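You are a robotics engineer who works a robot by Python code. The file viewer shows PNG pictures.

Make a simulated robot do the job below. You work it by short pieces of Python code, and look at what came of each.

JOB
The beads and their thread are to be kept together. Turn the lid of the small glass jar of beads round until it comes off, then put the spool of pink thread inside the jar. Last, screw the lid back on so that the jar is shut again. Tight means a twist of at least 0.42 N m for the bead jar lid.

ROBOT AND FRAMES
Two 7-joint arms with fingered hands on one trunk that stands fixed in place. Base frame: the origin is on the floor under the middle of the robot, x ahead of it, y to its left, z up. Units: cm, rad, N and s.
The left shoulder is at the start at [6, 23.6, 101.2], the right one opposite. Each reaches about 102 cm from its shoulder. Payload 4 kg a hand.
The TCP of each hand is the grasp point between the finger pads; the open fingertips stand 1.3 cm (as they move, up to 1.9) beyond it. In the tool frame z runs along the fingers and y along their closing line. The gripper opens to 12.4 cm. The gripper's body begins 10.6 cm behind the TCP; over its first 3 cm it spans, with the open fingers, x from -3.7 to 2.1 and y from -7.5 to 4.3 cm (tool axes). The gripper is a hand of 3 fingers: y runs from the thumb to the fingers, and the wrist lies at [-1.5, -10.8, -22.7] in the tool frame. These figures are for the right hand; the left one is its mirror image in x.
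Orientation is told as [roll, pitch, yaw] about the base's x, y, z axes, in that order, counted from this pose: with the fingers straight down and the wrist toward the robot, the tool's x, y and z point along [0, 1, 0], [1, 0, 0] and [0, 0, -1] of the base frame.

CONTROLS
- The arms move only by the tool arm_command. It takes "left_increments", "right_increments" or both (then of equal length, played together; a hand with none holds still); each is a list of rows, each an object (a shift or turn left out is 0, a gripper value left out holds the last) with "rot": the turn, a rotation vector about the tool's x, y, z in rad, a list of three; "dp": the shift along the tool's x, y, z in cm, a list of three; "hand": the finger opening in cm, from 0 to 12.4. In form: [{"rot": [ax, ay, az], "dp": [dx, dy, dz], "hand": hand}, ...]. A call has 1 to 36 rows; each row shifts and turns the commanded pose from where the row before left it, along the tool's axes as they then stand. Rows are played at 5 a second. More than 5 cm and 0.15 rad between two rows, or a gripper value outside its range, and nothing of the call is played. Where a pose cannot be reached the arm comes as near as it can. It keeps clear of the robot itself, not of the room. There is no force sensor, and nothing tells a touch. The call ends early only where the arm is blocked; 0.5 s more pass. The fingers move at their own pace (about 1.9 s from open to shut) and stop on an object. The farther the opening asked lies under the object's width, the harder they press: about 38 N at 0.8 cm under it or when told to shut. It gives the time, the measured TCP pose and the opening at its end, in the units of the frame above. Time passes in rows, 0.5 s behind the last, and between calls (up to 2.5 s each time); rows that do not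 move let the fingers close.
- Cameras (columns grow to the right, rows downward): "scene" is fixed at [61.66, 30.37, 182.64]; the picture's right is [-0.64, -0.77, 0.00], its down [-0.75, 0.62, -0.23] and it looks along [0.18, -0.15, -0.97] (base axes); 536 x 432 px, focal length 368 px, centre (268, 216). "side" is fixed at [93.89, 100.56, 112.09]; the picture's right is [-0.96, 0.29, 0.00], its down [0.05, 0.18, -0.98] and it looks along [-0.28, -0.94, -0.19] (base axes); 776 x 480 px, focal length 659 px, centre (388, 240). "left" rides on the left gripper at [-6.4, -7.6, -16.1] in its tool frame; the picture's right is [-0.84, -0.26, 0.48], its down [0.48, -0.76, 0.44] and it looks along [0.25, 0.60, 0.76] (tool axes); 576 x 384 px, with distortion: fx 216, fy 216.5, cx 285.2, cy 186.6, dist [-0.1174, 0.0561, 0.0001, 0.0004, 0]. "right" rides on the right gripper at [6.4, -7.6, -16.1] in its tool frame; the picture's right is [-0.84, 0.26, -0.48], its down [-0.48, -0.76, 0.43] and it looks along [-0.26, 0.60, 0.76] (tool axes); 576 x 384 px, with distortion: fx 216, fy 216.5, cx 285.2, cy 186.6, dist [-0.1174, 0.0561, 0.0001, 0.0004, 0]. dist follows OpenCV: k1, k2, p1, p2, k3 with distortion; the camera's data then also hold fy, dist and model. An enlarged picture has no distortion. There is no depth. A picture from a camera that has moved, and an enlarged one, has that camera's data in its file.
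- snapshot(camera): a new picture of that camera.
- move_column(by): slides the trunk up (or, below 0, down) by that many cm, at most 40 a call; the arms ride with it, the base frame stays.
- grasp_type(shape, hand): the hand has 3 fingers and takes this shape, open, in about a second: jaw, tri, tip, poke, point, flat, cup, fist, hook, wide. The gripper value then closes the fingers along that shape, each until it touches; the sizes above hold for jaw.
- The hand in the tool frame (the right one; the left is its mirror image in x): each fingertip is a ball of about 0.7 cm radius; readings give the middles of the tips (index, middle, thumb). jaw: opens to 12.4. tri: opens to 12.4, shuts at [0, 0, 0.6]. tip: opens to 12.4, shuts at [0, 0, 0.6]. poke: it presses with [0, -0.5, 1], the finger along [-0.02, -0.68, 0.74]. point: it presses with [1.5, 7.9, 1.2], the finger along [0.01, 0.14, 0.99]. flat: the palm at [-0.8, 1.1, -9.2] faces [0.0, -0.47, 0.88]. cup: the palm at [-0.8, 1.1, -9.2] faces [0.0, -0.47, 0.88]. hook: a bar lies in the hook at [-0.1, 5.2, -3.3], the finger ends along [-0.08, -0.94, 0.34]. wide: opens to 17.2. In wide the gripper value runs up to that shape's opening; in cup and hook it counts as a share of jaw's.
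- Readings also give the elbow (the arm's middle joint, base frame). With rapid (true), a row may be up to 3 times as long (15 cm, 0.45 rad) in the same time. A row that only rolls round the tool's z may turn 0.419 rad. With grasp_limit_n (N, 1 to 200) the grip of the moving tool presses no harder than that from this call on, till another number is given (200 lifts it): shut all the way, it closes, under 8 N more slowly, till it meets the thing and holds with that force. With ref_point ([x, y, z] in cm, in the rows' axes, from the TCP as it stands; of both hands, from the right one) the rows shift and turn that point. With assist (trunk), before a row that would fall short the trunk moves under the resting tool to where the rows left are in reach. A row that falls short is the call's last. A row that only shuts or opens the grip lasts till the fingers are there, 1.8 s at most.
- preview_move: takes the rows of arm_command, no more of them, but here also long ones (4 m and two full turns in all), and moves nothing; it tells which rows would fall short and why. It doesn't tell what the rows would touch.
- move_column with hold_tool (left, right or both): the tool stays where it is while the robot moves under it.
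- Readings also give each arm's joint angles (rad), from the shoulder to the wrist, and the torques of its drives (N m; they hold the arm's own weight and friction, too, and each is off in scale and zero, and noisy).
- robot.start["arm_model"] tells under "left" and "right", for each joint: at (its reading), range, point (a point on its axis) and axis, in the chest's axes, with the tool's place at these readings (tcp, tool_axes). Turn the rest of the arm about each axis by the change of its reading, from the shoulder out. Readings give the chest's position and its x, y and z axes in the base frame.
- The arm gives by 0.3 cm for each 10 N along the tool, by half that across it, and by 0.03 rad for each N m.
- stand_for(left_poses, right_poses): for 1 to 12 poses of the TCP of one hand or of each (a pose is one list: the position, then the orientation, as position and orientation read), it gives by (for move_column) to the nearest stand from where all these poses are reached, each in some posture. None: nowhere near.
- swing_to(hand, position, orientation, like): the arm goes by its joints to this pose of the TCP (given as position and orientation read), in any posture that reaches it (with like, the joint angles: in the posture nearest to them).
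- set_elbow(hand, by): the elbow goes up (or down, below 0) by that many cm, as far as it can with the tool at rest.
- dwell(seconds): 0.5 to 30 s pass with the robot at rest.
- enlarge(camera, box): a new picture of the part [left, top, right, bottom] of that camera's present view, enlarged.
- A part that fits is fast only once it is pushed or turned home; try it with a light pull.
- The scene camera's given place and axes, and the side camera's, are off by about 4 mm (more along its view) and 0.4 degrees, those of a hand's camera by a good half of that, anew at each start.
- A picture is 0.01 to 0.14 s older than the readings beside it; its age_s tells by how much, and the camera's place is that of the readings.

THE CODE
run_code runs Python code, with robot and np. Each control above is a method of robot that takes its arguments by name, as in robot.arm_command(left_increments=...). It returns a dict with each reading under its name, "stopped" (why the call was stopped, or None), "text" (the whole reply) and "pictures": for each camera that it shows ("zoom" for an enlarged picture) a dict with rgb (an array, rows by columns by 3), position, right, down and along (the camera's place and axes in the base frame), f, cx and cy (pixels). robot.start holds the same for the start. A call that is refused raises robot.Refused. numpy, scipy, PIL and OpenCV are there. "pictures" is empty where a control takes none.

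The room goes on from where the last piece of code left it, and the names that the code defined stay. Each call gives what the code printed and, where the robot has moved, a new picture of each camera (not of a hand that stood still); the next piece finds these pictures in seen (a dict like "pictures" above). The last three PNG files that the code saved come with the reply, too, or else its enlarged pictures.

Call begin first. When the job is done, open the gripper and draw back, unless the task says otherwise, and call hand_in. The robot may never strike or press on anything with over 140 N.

Request:
begin()

```text
The code runs in /workdir/runs/start0.
t: 0.0
left_position: [54.75, 47.06, 104.72]
left_orientation: [0.001, 0.002, 0.001]
left_gripper_width: 12.35
left_shape: jaw
left_fingertips: [[-0.8, 6.91, 0.5], [0.96, 6.88, 0.49], [-0.05, -6.95, 0.24]]
left_joint angles: [0.344, -0.007, -0.021, 1.859, -0.077, 0.571, -0.433]
left_joint torques: [-3.08, -12.04, 3.59, -8.88, 0.3, -0.6, 0.11]
left_elbow: [9.32, 38.59, 138.14]
right_position: [56.36, -9.85, 108.76]
right_orientation: [-0.001, 0.002, 0.002]
right_gripper_width: 12.36
right_shape: jaw
right_fingertips: [[0.79, 7.0, 0.53], [-0.84, 6.93, 0.43], [0.02, -6.83, 0.22]]
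right_joint angles: [-0.375, 0.169, 0.145, 1.899, -0.874, 0.808, 0.937]
right_joint torques: [-4.28, -12.07, 5.17, -8.54, -0.3, -0.39, 0.09]
right_elbow: [15.43, -32.47, 138.59]
trunk travel left (down, up): [-37.5, 21.5]
chest position: [0.19, 0.08, 101.21]
chest axes: [[1.0, 0.0, -0.0013], [0.0, 1.0, -0.0006], [0.0013, 0.0006, 1.0]]
at 0 s; pictures: scene, right, left, side
```

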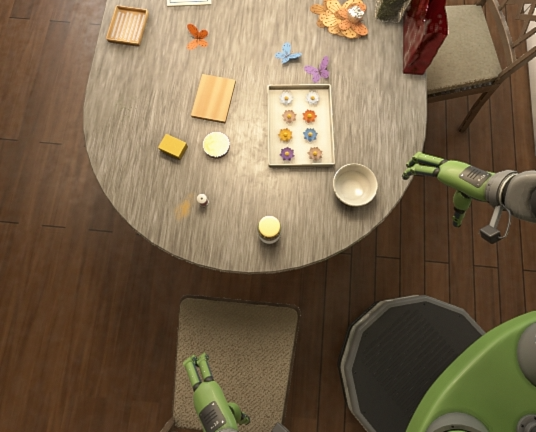

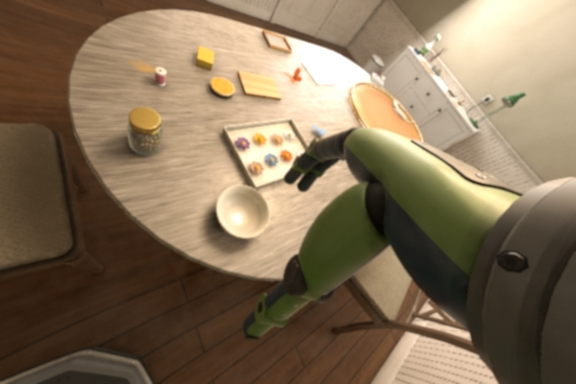

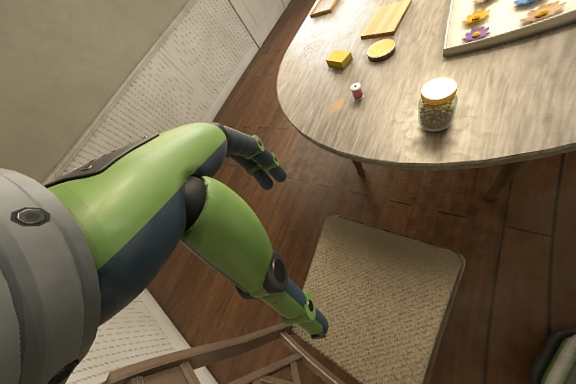

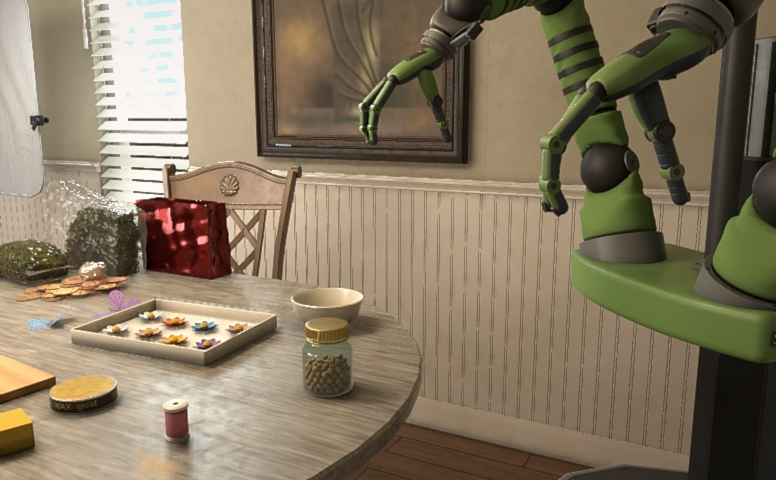

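```python
import json
print(robot.start.keys())
print(robot.start['arm_model'])
for k,v in robot.start['pictures'].items():
    print(k,{a:b for a,b in v.items() if a!='rgb'})
r1=robot.enlarge(camera='side',box=[270,300,390,410])
r2=robot.enlarge(camera='side',box=[130,380,230,460])
r3=robot.enlarge(camera='scene',box=[180,170,300,260])
for r in (r1,r2,r3):
    print(r['text'])
    print({a:b for a,b in r['pictures']['zoom'].items() if a!='rgb'}, r['pictures']['zoom']['rgb'].shape)
```

```text
dict_keys(['stopped', 'text', 't', 'left_position', 'left_orientation', 'left_gripper_width', 'left_shape', 'left_fingertips', 'left_joint angles', 'left_joint torques', 'left_elbow', 'right_position', 'right_orientation', 'right_gripper_width', 'right_shape', 'right_fingertips', 'right_joint angles', 'right_joint torques', 'right_elbow', 'trunk travel left (down, up)', 'chest position', 'chest axes', 'pictures', 'arm_model'])
{'left': {'at': [0.34348, -0.0075, -0.02025, 1.8586, -0.07767, 0.57002, -0.43232], 'range': [[-2.25147, 2.25147], [-1.46608, 2.05949], [-2.56563, 2.56563], [0.03491, 2.56563], [-2.86234, 2.86234], [-2.00713, 2.00713], [-3.00197, 3.00197]], 'point': [[5.89, 17.61, -16.12], [5.86, 23.5, 0.05], [5.76, 27.55, 11.27], [9.2, 38.33, 36.99], [20.9, 42.68, 35.94], [43.59, 48.4, 26.45], [47.82, 48.4, 20.87]], 'axis': [[-0.0013, 0.3423, 0.9396], [-0.3363, 0.8847, -0.3228], [0.0083, -0.3399, -0.9404], [-0.3553, 0.8781, -0.3206], [-0.8986, -0.2264, 0.3758], [-0.3342, 0.9081, -0.2522], [-0.6032, -0.0005, 0.7976]], 'slides': [False, False, False, False, False, False, False], 'tcp': [54.39, 46.9, 3.8], 'tool_axes': [[-0.0001, 1.0, 0.0006], [1.0, 0.0001, 0.0017], [0.0017, 0.0006, -1.0]]}, 'right': {'at': [-0.37612, 0.17017, 0.14486, 1.89909, -0.87476, 0.80739, 0.93724], 'range':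 [[-2.25147, 2.25147], [-1.46608, 2.05949], [-2.56563, 2.56563], [0.03491, 2.56563], [-2.86234, 2.86234], [-2.00713, 2.00713], [-3.00197, 3.00197]], 'point': [[5.89, -17.71, -16.14], [5.86, -23.62, 0.02], [7.73, -26.96, 11.32], [15.43, -32.72, 37.73], [26.1, -26.17, 37.78], [45.25, -11.46, 30.38], [49.47, -11.46, 24.79]], 'axis': [[0.0013, 0.3435, -0.9392], [-0.3677, 0.8735, 0.319], [0.1562, -0.2801, 0.9472], [-0.4962, 0.8069, 0.3205], [0.7581, 0.5826, -0.2932], [-0.6429, 0.5922, -0.4857], [0.6031, 0.0006, -0.7977]], 'slides': [False, False, False, False, False, False, False], 'tcp': [56.05, -9.94, 7.72], 'tool_axes': [[-0.0001, 1.0, 0.0006], [1.0, 0.0001, 0.0016], [0.0016, 0.0006, -1.0]]}}
scene {'position': array([ 61.66,  30.37, 182.64]), 'right': array([-0.6356, -0.772 ,  0.    ]), 'down': array([-0.7516,  0.6188, -0.2283]), 'along': array([ 0.1763, -0.1451, -0.9736]), 'f': 368.5, 'cx': 268.0, 'cy': 216.0, 'age_s': 0.034}
right {'position': array([ 48.87,  -3.5 , 124.85]), 'right': array([ 0.2571, -0.8371,  0.483 ]), 'down': array([-0.7602, -0.4838, -0.4337]), 'along': array([ 0.5966, -0.2557, -0.7607]), 'f': 216.0, 'cx': 285.2, 'cy': 186.6, 'fy': 216.5, 'dist': array([-1.174e-01,  5.610e-02,  1.000e-04,  4.000e-04,  0.000e+00]), 'model': 'radial', 'age_s': 0.032}
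left {'position': array([ 47.15,  40.5 , 120.86]), 'right': array([-0.2567, -0.8379, -0.4816]), 'down': array([-0.761 ,  0.4825, -0.4336]), 'along': array([ 0.5957,  0.2551, -0.7616]), 'f': 216.0, 'cx': 285.2, 'cy': 186.6, 'fy': 216.5, 'dist': array([-1.174e-01,  5.610e-02,  1.000e-04,  4.000e-04,  0.000e+00]), 'model': 'radial', 'age_s': 0.034}
side {'position': array([ 93.89, 100.56, 112.09]), 'right': array([-0.957 ,  0.2901,  0.    ]), 'down': array([ 0.0537,  0.1773, -0.9827]), 'along': array([-0.285 , -0.9404, -0.1853]), 'f': 659.4, 'cx': 388.0, 'cy': 240.0, 'age_s': 0.047}
4.36 times; it has an f, cx and cy of its own
{'position': array([ 93.89, 100.56, 112.09]), 'right': array([-0.957 ,  0.2901,  0.    ]), 'down': array([ 0.0537,  0.1773, -0.9827]), 'along': array([-0.285 , -0.9404, -0.1853]), 'f': 2877.4, 'cx': 641.1, 'cy': -261.8, 'age_s': 0.047} (480, 776, 3)
6.00 times; it has an f, cx and cy of its own
{'position': array([ 93.89, 100.56, 112.09]), 'right': array([-0.957 ,  0.2901,  0.    ]), 'down': array([ 0.0537,  0.1773, -0.9827]), 'along': array([-0.285 , -0.9404, -0.1853]), 'f': 3956.4, 'cx': 1636.0, 'cy': -840.0, 'age_s': 0.047} (480, 776, 3)
4.47 times; it has an f, cx and cy of its own
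{'position': array([ 61.66,  30.37, 182.64]), 'right': array([-0.6356, -0.772 ,  0.    ]), 'down': array([-0.7516,  0.6188, -0.2283]), 'along': array([ 0.1763, -0.1451, -0.9736]), 'f': 1645.9, 'cx': 393.1, 'cy': 220.5, 'age_s': 0.034} (432, 536, 3)
at 0 s; pictures: 002_zoom.png, 003_zoom.png, 004_zoom.png
```

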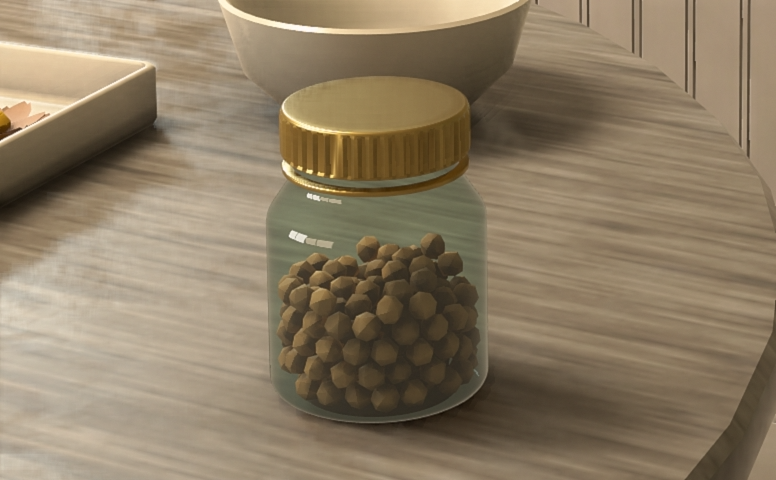

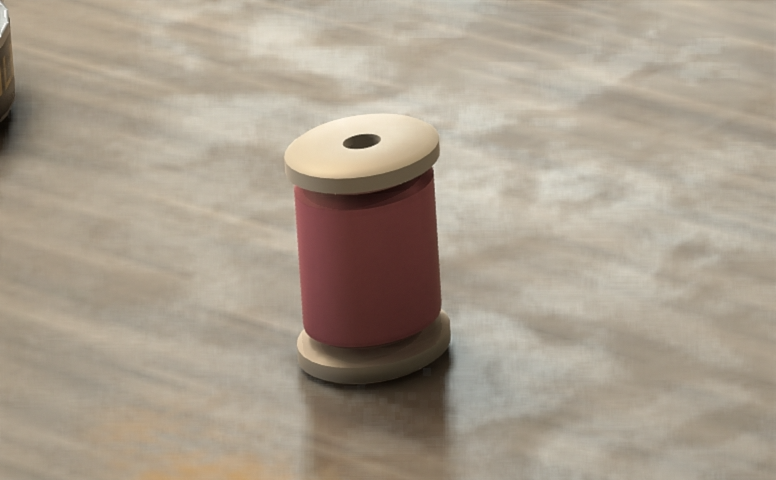

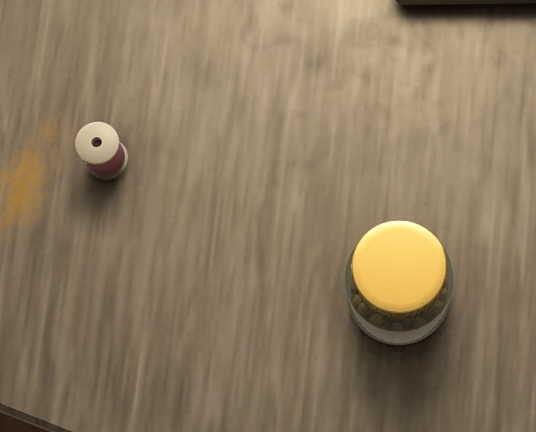

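```python
import cv2
from scipy.spatial.transform import Rotation as Ro
from PIL import Image
np.set_printoptions(precision=3,suppress=True,linewidth=150)
def ray(c,u,v):
    if 'dist' in c and c.get('dist') is not None:
        K=np.array([[c['f'],0,c['cx']],[0,c['fy'],c['cy']],[0,0,1]])
        x,y=cv2.undistortPoints(np.array([[[u,v]]],float),K,np.array(c['dist']))[0,0]
    else:
        x=(u-c['cx'])/c['f'];y=(v-c['cy'])/c['f']
    d=np.array(c['right'])*x+np.array(c['down'])*y+np.array(c['along'])
    return np.array(c['position'],float),d/np.linalg.norm(d)
def proj(c,p):
    d=np.atleast_2d(p)-np.array(c['position'])
    q=np.c_[d@c['right'],d@c['down'],d@c['along']]
    if 'dist' in c and c.get('dist') is not None:
        K=np.array([[c['f'],0,c['cx']],[0,c['fy'],c['cy']],[0,0,1]])
        return cv2.projectPoints(q,np.zeros(3),np.zeros(3),K,np.array(c['dist']))[0][:,0].squeeze()
    return np.c_[c['cx']+c['f']*q[:,0]/q[:,2],c['cy']+c['f']*q[:,1]/q[:,2]].squeeze()
def tri(rays):
    A=np.zeros((3,3));b=np.zeros(3)
    for o,d in rays:
        M=np.eye(3)-np.outer(d,d);A+=M;b+=M@o
    p=np.linalg.solve(A,b)
    return p,[round(float(np.linalg.norm(np.cross(p-o,d))),2) for o,d in rays]
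def onz(c,u,v,z):
    o,d=ray(c,u,v);return o+d*(z-o[2])/d[2]
z1,z2,z3=[r['pictures']['zoom'] for r in (r1,r2,r3)]
print('lid top',tri([ray(z1,374.5,104),ray(z3,399.5,265)]))
print('spool top',tri([ray(z2,362,141),ray(z3,97,142)]))
print('jar bottom',tri([ray(z1,379,385),ray(z3,399,295)]))
print('spool bottom',tri([ray(z2,374,346),ray(z3,107,159)]))
r4=robot.enlarge(camera='left',box=[395,65,490,140])
r5=robot.enlarge(camera='left',box=[320,65,400,115])
r6=robot.enlarge(camera='right',box=[110,60,200,165])
```

```text
lid top (array([77.088, 17.215, 84.699]), [0.08, 0.08])
spool top (array([96.549, 26.552, 79.991]), [0.07, 0.07])
jar bottom (array([77.047, 17.281, 75.554]), [0.15, 0.15])
spool bottom (array([96.573, 26.596, 75.84 ]), [0.07, 0.07])
at 0 s; pictures: 005_zoom.png, 006_zoom.png, 007_zoom.png
```

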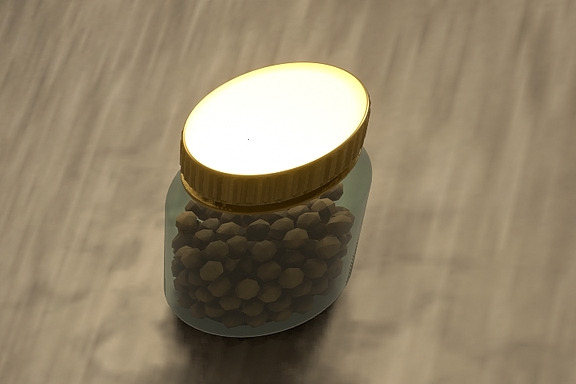

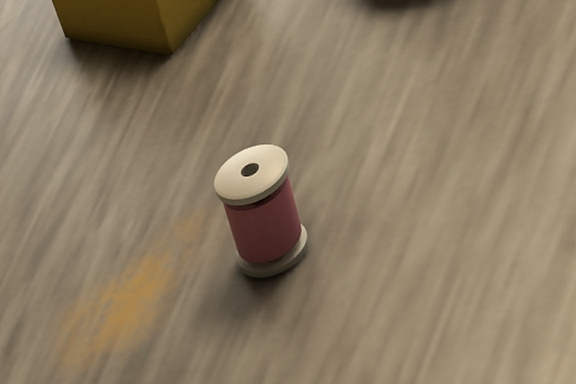

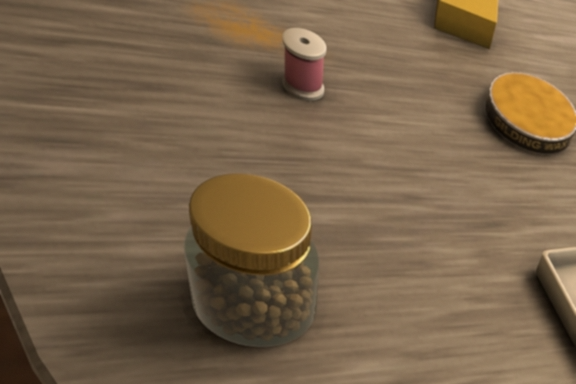

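```python
z4,z5,z6=[r['pictures']['zoom'] for r in (r4,r5,r6)]
print('lid top',tri([ray(z1,374.5,104),ray(z3,399.5,265),ray(z4,276,118),ray(z6,250,213.5)]))
print('lid top hands',tri([ray(z4,276,118),ray(z6,250,213.5)]))
print('spool top',tri([ray(z2,362,141),ray(z3,97,142),ray(z5,249.5,170),ray(z6,305,41)]))
print('spool top hands',tri([ray(z5,249.5,170),ray(z6,305,41)]))
def size(c,p,px): return px*((np.array(p)-c['position'])@c['along'])/c['f']
print('lid dia',size(z1,[77.1,17.2,84.7],191),size(z3,[77.1,17.2,84.7],93))
print('jar dia',size(z1,[77.1,17.2,79],219))
print('spool dia',size(z2,[96.5,26.5,80],155),size(z3,[96.5,26.5,80],43), 'thread',size(z2,[96.5,26.5,78],140))
# heights along front of the jar
def zat(c,u,v,ctr,r):
    o,d=ray(c,u,v)
    a=d[:2]@d[:2];b=2*d[:2]@(o[:2]-ctr);cc=(o[:2]-ctr)@(o[:2]-ctr)-r*r
    t=(-b-np.sqrt(b*b-4*a*cc))/(2*a);return o+t*d
C=np.array([77.09,17.21])
for nm,u,v,r in [('lidtop',375,134,2.85),('lidbot',375,179,2.85),('ring top',375,187,2.8),('ring bot',375,196,2.8),('shoulder',376,245,3.35),('bottom',379,421,3.3)]:
    print(nm,zat(z1,u,v,C,r))
S=np.array([96.55,26.55])
for nm,u,v,r in [('top',362,178,1.4),('fl',362,193,1.4),('bf',370,369,1.4),('bot',370,384,1.4)]:
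    print(nm,zat(z2,u,v,S,r))
sc=robot.start['pictures']['scene']
for nm,u,v in [('bowl',355,185),('tray corner',268,166),('tray c2',334,166),('wax',216,145),('yellow',172,146),('edge',268,271),('edge',200,263),('edge',340,256),('edge',140,227),('edge',390,218)]:
    print(nm,onz(sc,u,v,75.5))
```

```text
lid top (array([77.167, 16.89 , 84.815]), [0.2, 0.4, 0.34, 0.23])
lid top hands (array([77.205, 16.636, 85.038]), [0.01, 0.01])
spool top (array([96.744, 26.092, 80.027]), [0.22, 0.54, 0.31, 0.42])
spool top hands (array([97.052, 25.805, 80.06 ]), [0.01, 0.01])
lid dia 5.858129509626747 5.649693382951576
jar dia 6.797301434976021
spool dia 2.9323399820543927 2.785872604046418 thread 2.6616790870488325
lidtop [77.729 19.987 84.703]
lidbot [77.752 19.982 83.303]
ring top [77.747 19.932 83.036]
ring bot [77.751 19.931 82.754]
shoulder [77.856 20.471 81.422]
bottom [77.851 20.421 75.824]
top [96.607 27.949 79.895]
fl [96.624 27.948 79.599]
bf [96.682 27.944 76.073]
bot [96.699 27.942 75.771]
bowl [ 71.704 -12.224  75.5  ]
tray corner [93.29   4.334 75.5  ]
tray c2 [ 80.351 -11.381  75.5  ]
wax [109.006  12.461  75.5  ]
yellow [117.481  23.283  75.5  ]
edge [68.478 24.762 75.5  ]
edge [82.787 38.521 75.5  ]
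edge [58.497  5.82  75.5  ]
edge [102.601  45.836  75.5  ]
edge [ 57.461 -13.299  75.5  ]
at 0 s; pictures: none, as the robot has not moved
```

```python
R0=np.array([[0,1,0],[1,0,0],[0,0,-1]],float).T
def RM(o): return Ro.from_euler('xyz',o).as_matrix()@R0
def RPY(R): return Ro.from_matrix(R@R0.T).as_euler('xyz')
last=robot.start
cmd={h:[np.array(last[h+'_position'],float),RM(last[h+'_orientation'])] for h in('left','right')}
def meas(h,r=None):
    r=r or last
    return np.array(r[h+'_position'],float),RM(r[h+'_orientation'])
def rows_between(p0,Ra,p1,Rb,step=3.0,astep=0.12,n=None):
    rv=Ro.from_matrix(Ra.T@Rb).as_rotvec()
    if n is None: n=max(1,int(np.ceil(max(np.linalg.norm(p1-p0)/step,np.linalg.norm(rv)/astep)-1e-9)))
    rows=[];R=Ra.copy()
    for i in range(n):
        rows.append({'dp':[float(x) for x in R.T@((p1-p0)/n)],'rot':[float(x) for x in rv/n]})
        R=R@Ro.from_rotvec(rv/n).as_matrix()
    return rows
def show(r,hs=('left','right')):
    print('t',r['t'],'stopped',r['stopped'],'chest z',r['chest position'][2])
    for h in hs:
        print(h,'p',r[h+'_position'],'o',r[h+'_orientation'],'w',r[h+'_gripper_width'],'| cmd',cmd[h][0],RPY(cmd[h][1]))
        print('    q',r[h+'_joint angles'],'tau',r[h+'_joint torques'],'elb',r[h+'_elbow'])
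def prev(h,poses,**kw):
    p,R=cmd[h];rows=[]
    for p1,o1 in poses:
        p1=np.array(p1,float);R1=RM(o1)
        rows+=rows_between(p,R,p1,R1,n=1) if False else rows_between(p,R,p1,R1,step=12,astep=0.35)
        p,R=p1,R1
    r=robot.preview_move(**{h+'_increments':rows})
    print(len(rows),r['text'])
    return r
d=np.radians
r=prev('left',[([77.1,16.9,94],[0,0,0]),([77.1,16.9,84.5],[0,0,0]),([77.1,16.9,84.5],[0,0,d(120)])])
print(r.keys())
r=prev('left',[([77.1,16.9,94],[0,0,0]),([77.1,16.9,84.5],[0,0,0]),([77.1,16.9,84.5],[0,0,d(-120)])])
for a in (20,40,60):
    o=[d(80),0,d(a-90)]
    zz=RM(o)[:,2];P=np.array([77.1,16.9,79.3])
    r=prev('right',[(P-zz*12+[0,0,10],o),(P-zz*12,o),(P,o)])
for nm,u,v,z in [('seat',180,298,46),('seat',298,308,46),('seat',175,430,46),('seat',285,430,46)]:
    print(nm,onz(sc,u,v,z))
```

```text
11 every row is in reach
left fingertips at the last pose, as now bent (base frame): [[74.2, 23.2, 84.2], [72.7, 22.3, 84.2], [80.4, 10.8, 84.5]]
dict_keys(['stopped', 'text', 'every row is in reach', 'left fingertips at the last pose, as now bent (base frame)', 'pictures'])
11 left hand would fall short: row 11 (row 11: the arm is stretched; short by 0.1 cm and 0.052 rad; no clear posture reaches the last pose from here; it does with the tool turned by [0.14, -0.506, 0.0] rad about the base axes; with assist the robot looks for a place from which the rows are in reach)
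left fingertips at the last pose, as now bent (base frame): [[72.8, 11.2, 84.2], [74.3, 10.3, 84.2], [80.4, 22.7, 84.5]]
8 every row is in reach
right fingertips at the last pose, as now bent (base frame): [[80.0, 10.6, 80.1], [79.7, 10.5, 78.4], [74.9, 23.4, 79.4]]
7 every row is in reach
right fingertips at the last pose, as now bent (base frame): [[82.0, 12.0, 80.1], [81.8, 11.8, 78.4], [72.8, 22.3, 79.4]]
7 every row is in reach
right fingertips at the last pose, as now bent (base frame): [[83.3, 14.0, 80.1], [83.2, 13.7, 78.4], [71.2, 20.5, 79.3]]
seat [83.113 53.973 46.   ]
seat [53.295 23.282 46.   ]
seat [49.336 80.903 46.   ]
seat [25.9   52.437 46.   ]
at 0 s; pictures: scene, side
```

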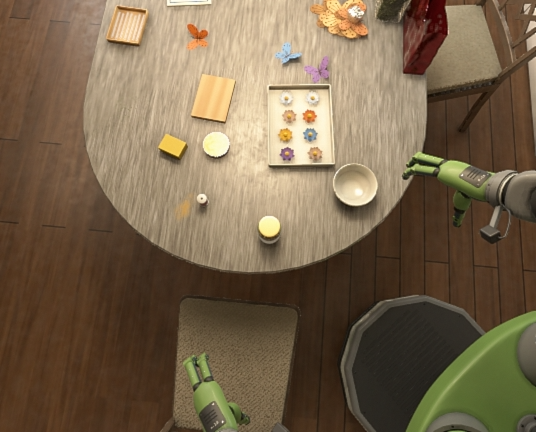

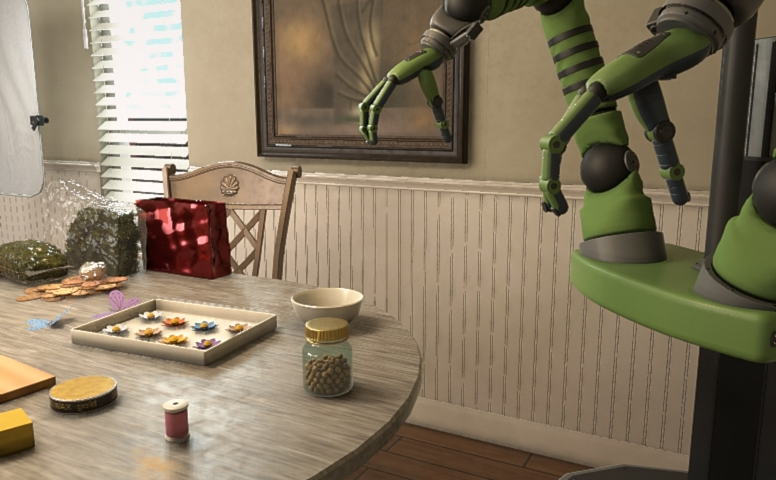

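```python
log=[]
def send(h,rows,**kw):
    global last
    r=None
    for i in range(0,len(rows),36):
        part=rows[i:i+36]
        r=robot.arm_command(**{h+'_increments':part},**kw)
        last=r;log.append(r)
        p,R=cmd[h]
        for w in part:
            p=p+R@np.array(w.get('dp',[0,0,0]),float);R=R@Ro.from_rotvec(w.get('rot',[0,0,0])).as_matrix()
        cmd[h]=[p,R]
        if r['stopped']:
            print('STOPPED',r['stopped']);print(r['text']);cmd[h]=list(meas(h,r));raise RuntimeError('stopped')
    return r
def go(h,p=None,o=None,hand=None,step=3.0,astep=0.12,R=None,**kw):
    p0,Ra=cmd[h]
    p1=p0 if p is None else np.array(p,float)
    Rb=R if R is not None else (Ra if o is None else RM(o))
    rows=rows_between(p0,Ra,p1,Rb,step,astep)
    if hand is not None:
        for w in rows:w['hand']=hand
    return send(h,rows,**kw)
def grip(h,w,n=1,**kw): return send(h,[{'hand':w}]+[{} for _ in range(n-1)],**kw)
def zoom(cam,p,half,save=None):
    c=robot.snapshot(camera=cam)['pictures'][cam] if cam in('left','right') else robot.start['pictures'][cam]
    H,W=c['rgb'].shape[:2]
    u,v=proj(c,np.array(p,float))
    hw=half*W/H
    u=min(max(u,hw),W-hw);v=min(max(v,half),H-half)
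    z=robot.enlarge(camera=cam,box=[int(round(u-hw)),int(round(v-half)),int(round(u+hw)),int(round(v+half))])['pictures']['zoom']
    if save: Image.fromarray(z['rgb']).save(save)
    return z
go('left',[77.1,16.9,100],[0,0,0])
r=go('left',[77.1,16.9,90],[0,0,0],step=2)
print(r['text'])
cal=[]
z=zoom('left',[77.1,16.9,84.8],50);cal.append((meas('left'),z))
```

```text
t: 5.3
left_position: [76.92, 16.76, 90.21]
left_orientation: [-0.001, 0.002, 0.001]
left_gripper_width: 12.35
left_shape: jaw
left_fingertips: [[-0.8, 6.91, 0.5], [0.96, 6.88, 0.49], [-0.05, -6.95, 0.24]]
left_joint angles: [-0.236, 0.695, -0.129, 1.511, -0.77, 0.428, 0.672]
left_joint torques: [-8.01, -21.28, 2.53, -8.37, -0.18, -0.63, 0.16]
left_elbow: [33.79, 27.28, 129.71]
right_position: [56.34, -9.89, 108.77]
right_orientation: [-0.001, 0.002, 0.002]
right_gripper_width: 12.36
right_shape: jaw
right_fingertips: [[0.79, 7.0, 0.53], [-0.84, 6.93, 0.43], [0.02, -6.83, 0.22]]
right_joint angles: [-0.377, 0.168, 0.145, 1.901, -0.874, 0.81, 0.937]
right_joint torques: [-4.36, -12.5, 5.21, -8.32, -0.31, -0.41, 0.09]
right_elbow: [15.39, -32.5, 139.02]
left joints allow a turn about the tool's z of: [1.92, -1.92]
trunk travel left (down, up): [-37.5, 21.5]
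chest position: [0.19, 0.08, 101.12]
chest axes: [[1.0, 0.0, -0.0022], [0.0, 1.0, 0.0], [0.0022, 0.0, 1.0]]
at 5 s; pictures: scene, left, side, 017_zoom.png
```

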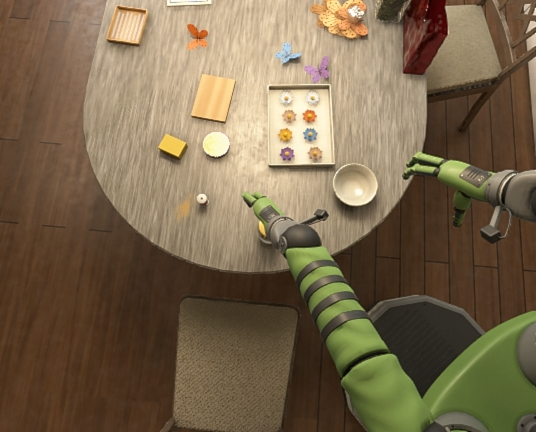

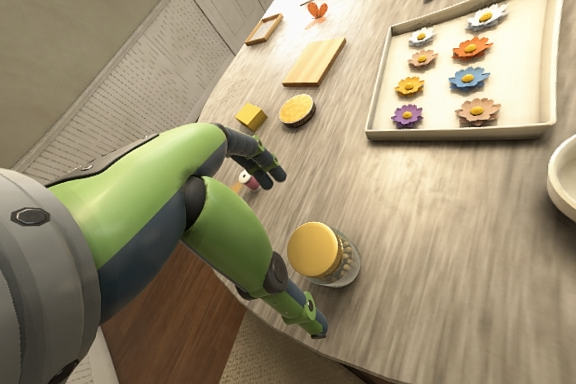

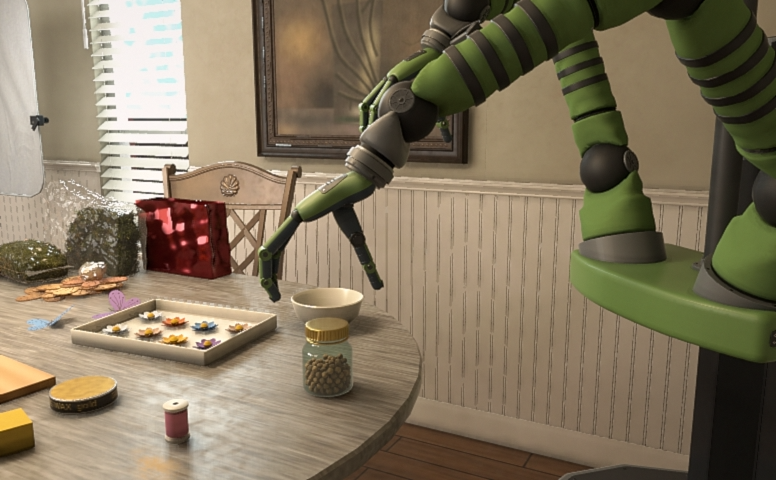

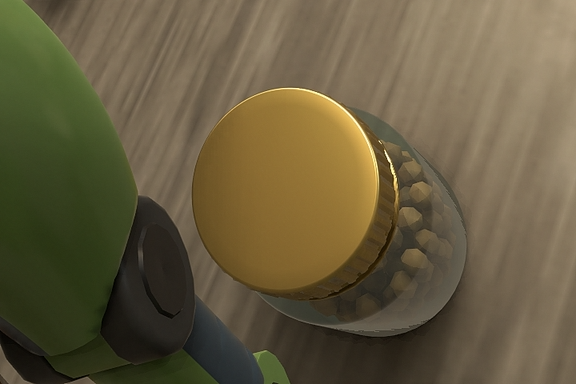

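```python
for yaw in (-75,75):
    r=go('left',[77.1,16.9,90],[0,0,d(yaw)])
    show(r,['left'])
    z=zoom('left',[77.1,16.9,84.8],50);cal.append((meas('left'),z))
```

```text
t 8.1 stopped None chest z 101.08
left p [77.0, 16.9, 90.18] o [0.003, -0.007, -1.306] w 12.35 | cmd [77.1 16.9 90. ] [ 0.     0.    -1.309]
    q [0.38, 1.028, 0.855, 1.054, -0.497, 1.089, -1.058] tau [-9.2, -25.28, 7.81, -5.17, 0.61, -0.2, 0.13] elb [39.75, 39.73, 114.88]
t 13.1 stopped None chest z 101.23
left p [76.99, 16.75, 90.21] o [-0.004, -0.002, 1.309] w 12.36 | cmd [77.1 16.9 90. ] [0.    0.    1.309]
    q [-0.564, 1.021, -0.555, 1.115, -0.565, 1.196, 1.761] tau [-8.27, -23.13, -2.15, -8.83, -0.61, 0.29, 0.1] elb [37.23, 13.48, 124.17]
at 13 s; pictures: scene, left, side, 021_zoom.png, 024_zoom.png
```

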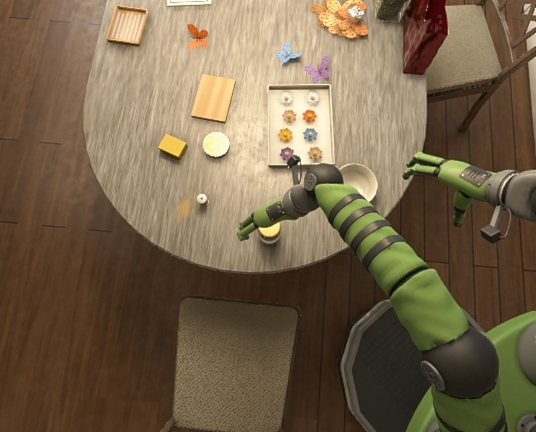

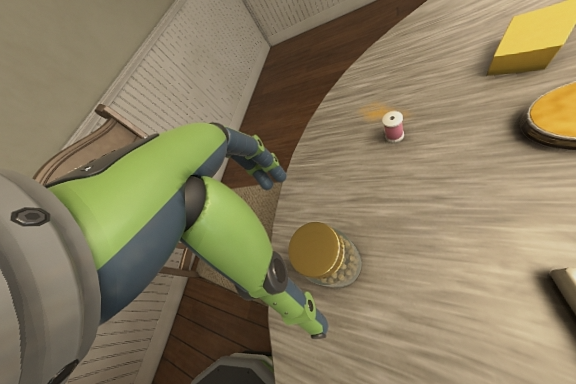

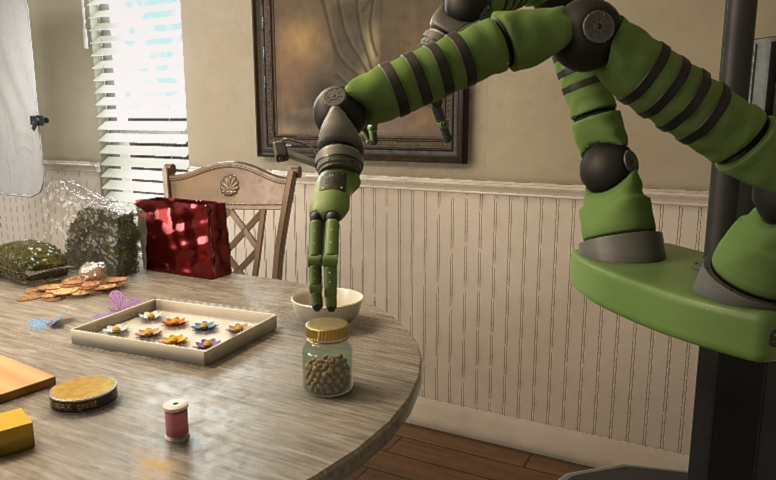

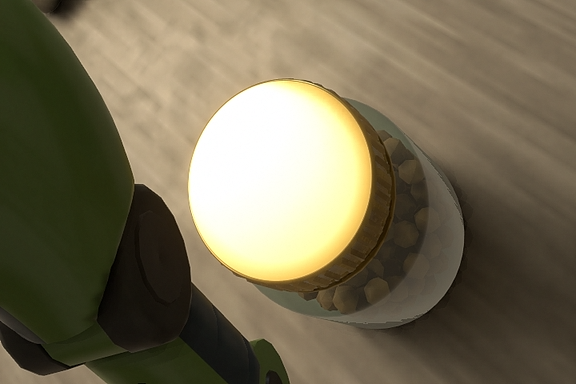

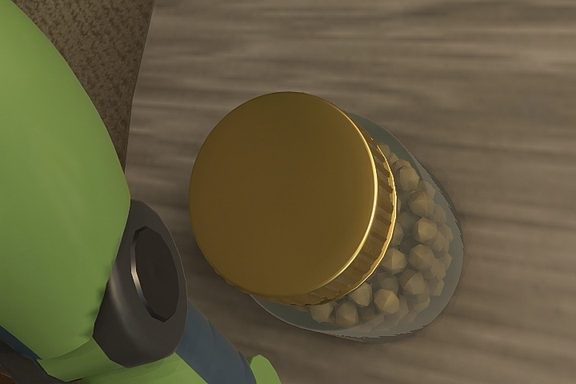

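```python
pts=[(286.5,188.5),(281.5,181.5),(283.5,193.5)]
A=[];b=[]
for ((p,R),z),(u,v) in zip(cal,pts):
    q=onz(z,u,v,84.8);print(q, 'dia',size(z,q,0), R.T@(q-p))
    A.append(np.c_[np.eye(2),R[:2,:2]]);b.append(q[:2])
x=np.linalg.lstsq(np.vstack(A),np.concatenate(b),rcond=None)[0];print('centre, bias(tool)',x, np.vstack(A)@x-np.concatenate(b))
print(tri([ray(z,u,v) for (_,z),(u,v) in zip(cal,pts)]))
z=cal[0][1]
for u,v in [(192,195),(381,185),(291,88),(280,289)]: print(np.linalg.norm(onz(z,u,v,84.8)-onz(z,*pts[0],84.8)))
zs=zoom('left',[96.7,26.1,80],32)
print('spool',proj(zs,[96.7,26.1,80]))
r=robot.grasp_type(shape='tri',hand='left');last=r;print(r['left_fingertips'],r['left_gripper_width'])
r=go('left',[77.1,16.9,90],[0,0,0],hand=5.8);print(r['left_fingertips'],r['left_gripper_width'])
zz=zoom('side',[77.1,16.9,88],70)
```

```text
[77.    16.882 84.8  ] dia 0.0 [0.127 0.091 5.41 ]
[77.184 16.793 84.8  ] dia 0.0 [0.133 0.114 5.381]
[76.962 16.749 84.8  ] dia 0.0 [ 0.048 -0.019  5.41 ]
centre, bias(tool) [77.066 16.747  0.12  -0.035] [ 0.031 -0.015 -0.01   0.019 -0.021 -0.005]
(array([77.023, 16.798, 84.909]), [0.08, 0.11, 0.1])
3.0724462021090813
2.7362658053917266
2.9809865933007487
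2.6736998103384937
spool [279.064 196.533]
[[-0.88, 6.88, 0.5], [0.96, 6.88, 0.49], [-0.05, -6.95, 0.24]] 12.36
[[-0.86, 3.59, 0.51], [0.87, 3.63, 0.49], [0.07, -3.86, 0.69]] 5.92
at 17 s; pictures: scene, left, side, 027_zoom.png, 030_zoom.png
```

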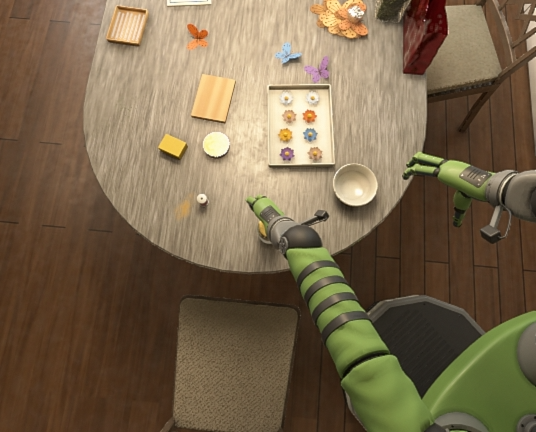

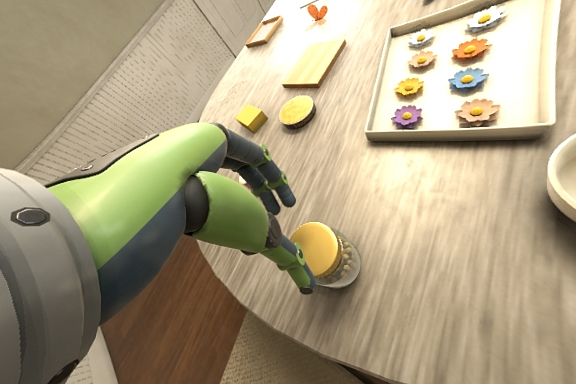

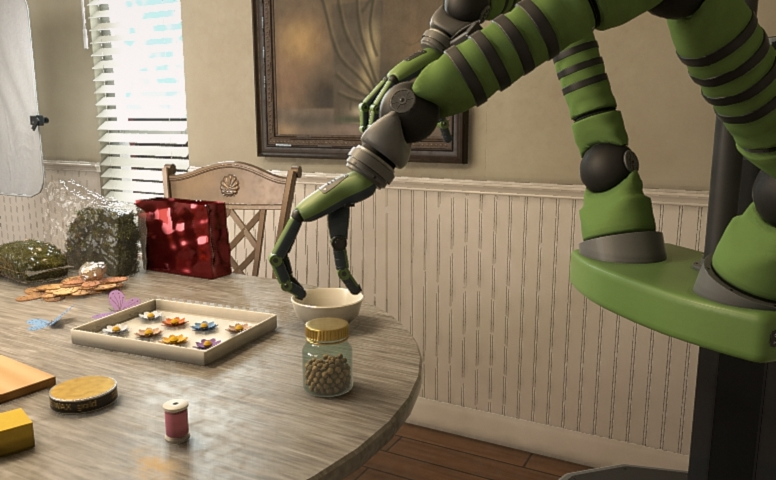

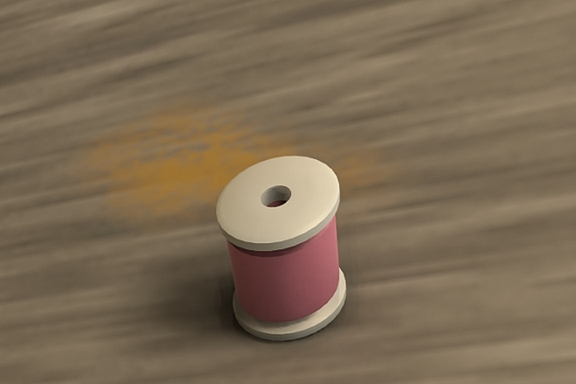

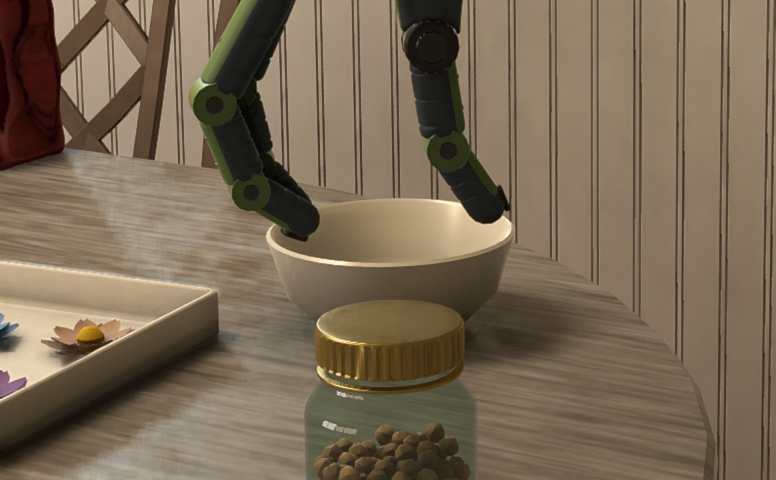

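```python
ims=[]
for sh in ('tip','wide','jaw'):
    r=robot.grasp_type(shape=sh,hand='left');last=r
    r=grip('left',5.8,2);print(sh,r['left_fingertips'],r['left_gripper_width'])
    zz=zoom('side',[77.1,16.9,92],60);ims.append(zz['rgb'][:,150:630])
Image.fromarray(np.hstack(ims)).save('shapes.png')
```

```text
tip [[-0.02, 3.55, 0.56], [0.9, -0.69, -5.84], [-0.02, -3.73, 0.71]] 5.76
wide [[-0.77, 3.6, 0.53], [0.87, 3.53, 0.53], [0.01, -3.68, 0.69]] 5.81
jaw [[-0.82, 3.71, 0.46], [0.9, 3.62, 0.55], [-0.07, -3.66, 0.67]] 5.89
at 26 s; pictures: scene, side, shapes.png
```

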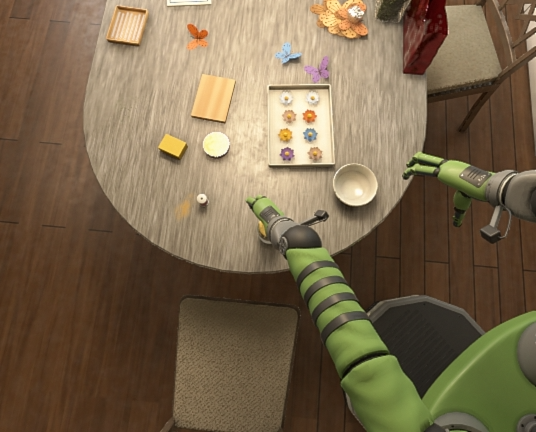

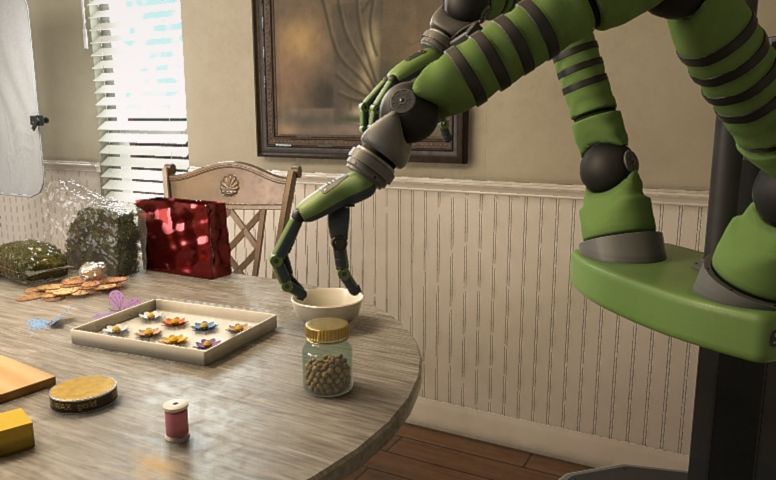

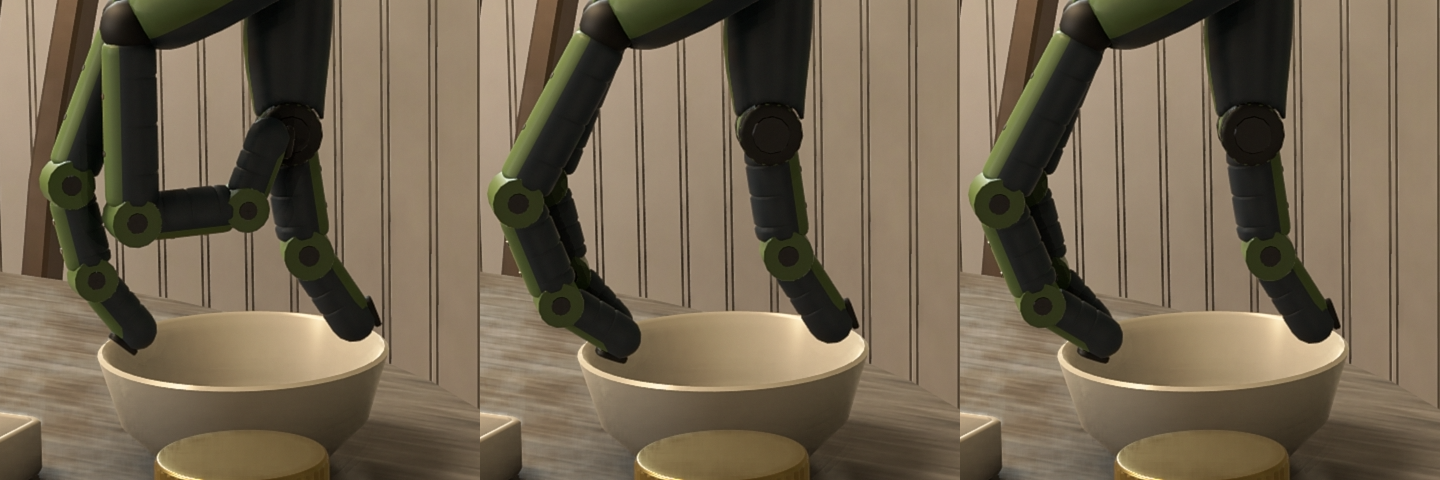

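```python
J=np.array([77.05,16.77])
go('left',[77.1,16.9,97],[0,0,0],hand=9.0)
oR=[d(80),0,d(35-90)];RR=RM(oR)
PR=np.array([J[0],J[1],79.2])+RR[:,2]*0.8-RR[:,1]*0.6
print(PR)
pre=PR-RR[:,2]*11+[0,0,7]
prev('right',[(pre,oR),(PR-RR[:,2]*8,oR),(PR,oR)])
r=go('right',pre,oR,step=2.5,astep=0.1);show(r)
```

```text
[77.351 17.713 79.061]
7 every row is in reach
right fingertips at the last pose, as now bent (base frame): [[81.8, 12.4, 79.9], [81.6, 12.2, 78.2], [73.6, 23.5, 79.1]]
t 34.3 stopped None chest z 101.19
left p [76.94, 16.94, 97.31] o [-0.003, -0.003, 0.0] w 8.89 | cmd [77.1 16.9 97. ] [0. 0. 0.]
    q [-0.216, 0.621, -0.044, 1.443, -0.719, 0.571, 0.585] tau [-7.31, -20.45, 3.38, -8.98, -0.14, -0.55, 0.09] elb [31.59, 28.47, 131.1]
right p [68.35, 11.59, 88.11] o [1.394, 0.001, -0.965] w 12.37 | cmd [68.477 11.5   87.971] [ 1.396  0.    -0.96 ]
    q [-1.347, 1.419, -0.885, 1.946, 0.901, -0.728, 1.696] tau [-4.9, -22.82, -8.68, -2.53, 0.35, -1.0, -0.01] elb [17.66, 10.75, 117.46]
at 34 s; pictures: scene, right, left, side
```

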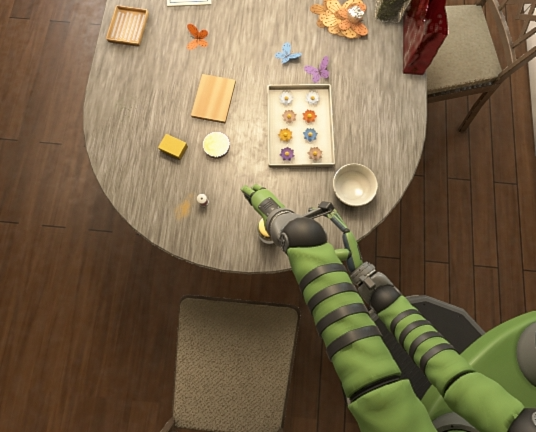

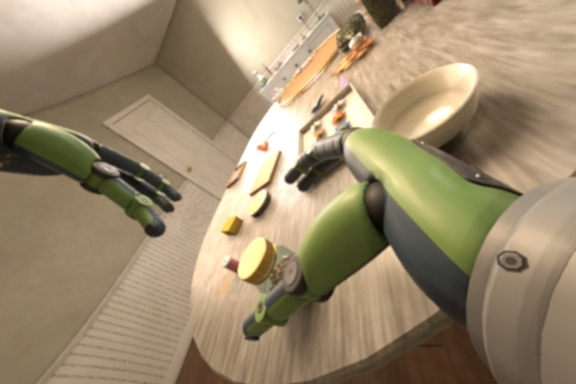

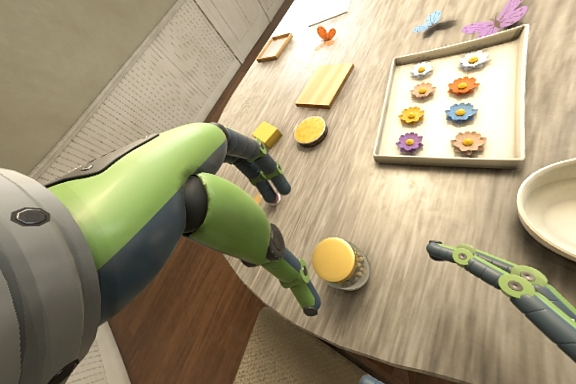

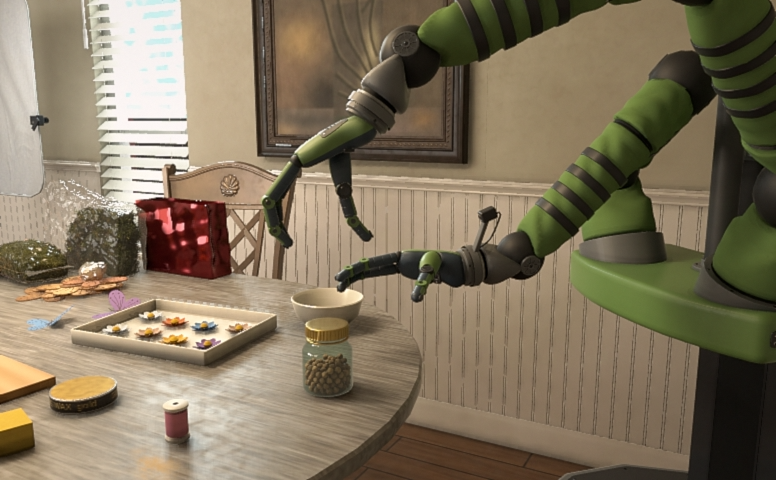

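```python
from scipy.optimize import least_squares
AM=robot.start['arm_model']
def fk(h,q,r=None):
    r=r or last
    m=AM[h];Rc=np.array(r['chest axes']).T;pc=np.array(r['chest position'])
    R=np.eye(3);t=np.zeros(3);pts=[];axs=[]
    for i in range(7):
        a=np.array(m['axis'][i]);a=a/np.linalg.norm(a);p=np.array(m['point'][i])
        pts.append(pc+Rc@(R@p+t));axs.append(Rc@R@a)
        Ri=Ro.from_rotvec(a*(q[i]-m['at'][i])).as_matrix()
        t=t+R@(p-Ri@p);R=R@Ri
    return pc+Rc@(R@np.array(m['tcp'])+t),Rc@R@np.array(m['tool_axes']).T,np.array(pts),np.array(axs)
for h in('left','right'):
    p,R,pts,ax=fk(h,last[h+'_joint angles']);print(p,RPY(R),pts[3],pts[5])
def ik(h,P,Rt,q0,fix=None):
    lo,hi=np.array(AM[h]['range']).T
    def f(q):
        p,R,_,_=fk(h,q)
        e=np.r_[p-P,30*Ro.from_matrix(R@Rt.T).as_rotvec()]
        if fix: e=np.r_[e,10*(q[fix[0]]-fix[1])]
        return e
    s=least_squares(f,np.clip(q0,lo+1e-3,hi-1e-3),bounds=(lo,hi));return s.x,np.linalg.norm(s.fun)
for az in (35,50):
    o=[d(80),0,d(az-90)];Rr=RM(o)
    q=np.array(last['right_joint angles'])
    print('az',az)
    for q3 in np.arange(-1.2,1.7,0.3):
        q,e=ik('right',PR,Rr,q,(2,q3));pts=fk('right',q)[2];print(q,round(e,2),pts[3],pts[5])
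```

```text
[76.849 16.841 97.416] [-0.003 -0.006  0.   ] [ 31.877  28.755 131.284] [ 65.959  18.424 120.019]
[68.325 11.496 88.246] [ 1.397  0.002 -0.966] [ 17.896  10.954 117.572] [43.618  7.511 90.707]
az 35
[-1.307  1.946 -1.2    1.453  1.278 -0.334  1.713] 0.0 [19.164 14.082 98.02 ] [52.669 13.575 81.518]
[-1.163  1.703 -0.9    1.453  1.159 -0.615  1.489] 0.0 [ 24.429  11.656 105.891] [52.669 13.574 81.518]
[-0.976  1.527 -0.6    1.453  1.008 -0.858  1.299] 0.0 [ 30.307   6.818 110.664] [52.669 13.573 81.518]
[-0.764  1.425 -0.3    1.453  0.846 -1.057  1.117] 0.0 [ 35.712   0.904 112.294] [52.669 13.572 81.517]
[-0.543  1.392 -0.     1.453  0.674 -1.219  0.929] 0.0 [ 40.209  -5.29  111.252] [52.668 13.571 81.517]
[-0.322  1.425  0.3    1.453  0.48  -1.348  0.724] 0.0 [ 43.58  -11.338 107.825] [52.668 13.57  81.516]
[-0.111  1.527  0.6    1.454  0.256 -1.438  0.489] 0.0 [ 45.485 -16.798 102.043] [52.668 13.569 81.514]
[ 0.077  1.703  0.9    1.454 -0.006 -1.472  0.215] 0.0 [ 45.32  -20.852  94.021] [52.668 13.569 81.513]
[ 0.22   1.946  1.2    1.454 -0.291 -1.428 -0.081] 0.0 [ 42.492 -22.224  84.758] [52.668 13.569 81.511]
[ 0.256  2.059  1.342  1.452 -0.395 -1.381 -0.22 ] 1.66 [ 40.616 -21.659  81.168] [52.927 13.595 82.093]
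az 50
[-1.227  1.913 -1.2    1.538  0.523 -0.596  2.346] 0.0 [22.014 13.036 98.898] [54.58   7.332 81.517]
[-1.075  1.653 -0.9    1.538  0.552 -0.762  1.909] 0.0 [ 27.572   9.62  107.218] [54.581  7.329 81.518]
[-0.879  1.469 -0.6    1.538  0.497 -0.907  1.574] 0.0 [ 33.286   3.697 111.99 ] [54.581  7.327 81.518]
[-0.659  1.364 -0.3    1.538  0.407 -1.02   1.293] 0.0 [ 38.202  -3.106 113.426] [54.582  7.325 81.518]
[-0.431  1.33   0.     1.538  0.298 -1.104  1.036] 0.0 [ 42.064  -9.973 112.165] [54.582  7.324 81.517]
[-0.202  1.364  0.3    1.538  0.173 -1.16   0.778] 0.0 [ 44.765 -16.539 108.524] [54.582  7.323 81.516]
[ 0.017  1.469  0.6    1.538  0.029 -1.186  0.501] 0.0 [ 46.03  -22.393 102.469] [54.582  7.322 81.514]
[ 0.214  1.653  0.9    1.538 -0.133 -1.171  0.191] 0.0 [ 45.283 -26.637  93.986] [54.582  7.321 81.512]
[ 0.366  1.913  1.2    1.538 -0.301 -1.102 -0.152] 0.0 [ 41.926 -27.733  84.016] [54.581  7.322 81.51 ]
[ 0.412  2.059  1.362  1.537 -0.36  -1.044 -0.347] 1.45 [ 39.447 -26.658  79.421] [54.841  7.278 82.   ]
at 34 s; pictures: none, as the robot has not moved
```

```python
oR=[d(80),0,d(45-90)];RR=RM(oR)
PR=np.array([J[0],J[1],79.2])+RR[:,2]*0.8-RR[:,1]*0.6
W=np.array([67,2,94.])
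r=go('right',W,oR);show(r,['right'])
q0=np.array(last['right_joint angles'])
q=q0.copy()
for q3 in np.linspace(q0[2],0.45,6): q,e=ik('right',W,RR,q,(2,q3))
print(q,e)
for s in np.linspace(0,1,6):
    p,R,pts,_=fk('right',q0+(q-q0)*s);print(p,RPY(R),pts[3],pts[5])
qlike=q
```

```text
t 35.6 stopped None chest z 101.35
right p [66.8, 2.1, 94.05] o [1.397, 0.001, -0.788] w 12.37 | cmd [67.  2. 94.] [ 1.396  0.    -0.785]
    q [-1.215, 1.154, -0.974, 2.229, 0.286, -0.998, 1.939] tau [-4.62, -18.48, -6.74, -3.15, 0.72, -0.95, -0.03] elb [21.9, 3.42, 125.9]
[ 0.031  0.842  0.45   2.217  0.254 -1.341  0.754] 8.334970048241814e-13
[66.662  1.886 94.376] [ 1.399 -0.001 -0.79 ] [ 22.144   3.334 126.167] [43.034 -6.38  96.765]
[65.043  1.962 85.413] [ 1.273  0.065 -0.763] [ 29.039  -1.931 125.904] [42.236 -6.839 91.307]
[63.3    3.325 81.428] [ 1.231  0.115 -0.732] [ 34.232  -8.461 125.389] [41.247 -6.277 88.766]
[62.966  4.708 82.151] [ 1.255  0.127 -0.713] [ 37.529 -15.812 124.798] [41.024 -5.434 89.087]
[64.423  4.621 86.716] [ 1.318  0.088 -0.725] [ 38.839 -23.51  124.286] [41.862 -5.23  91.854]
[67.  2. 94.] [ 1.396  0.    -0.785] [ 38.186 -31.063 123.986] [43.412 -6.367 96.455]
at 36 s; pictures: scene, right, side
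```

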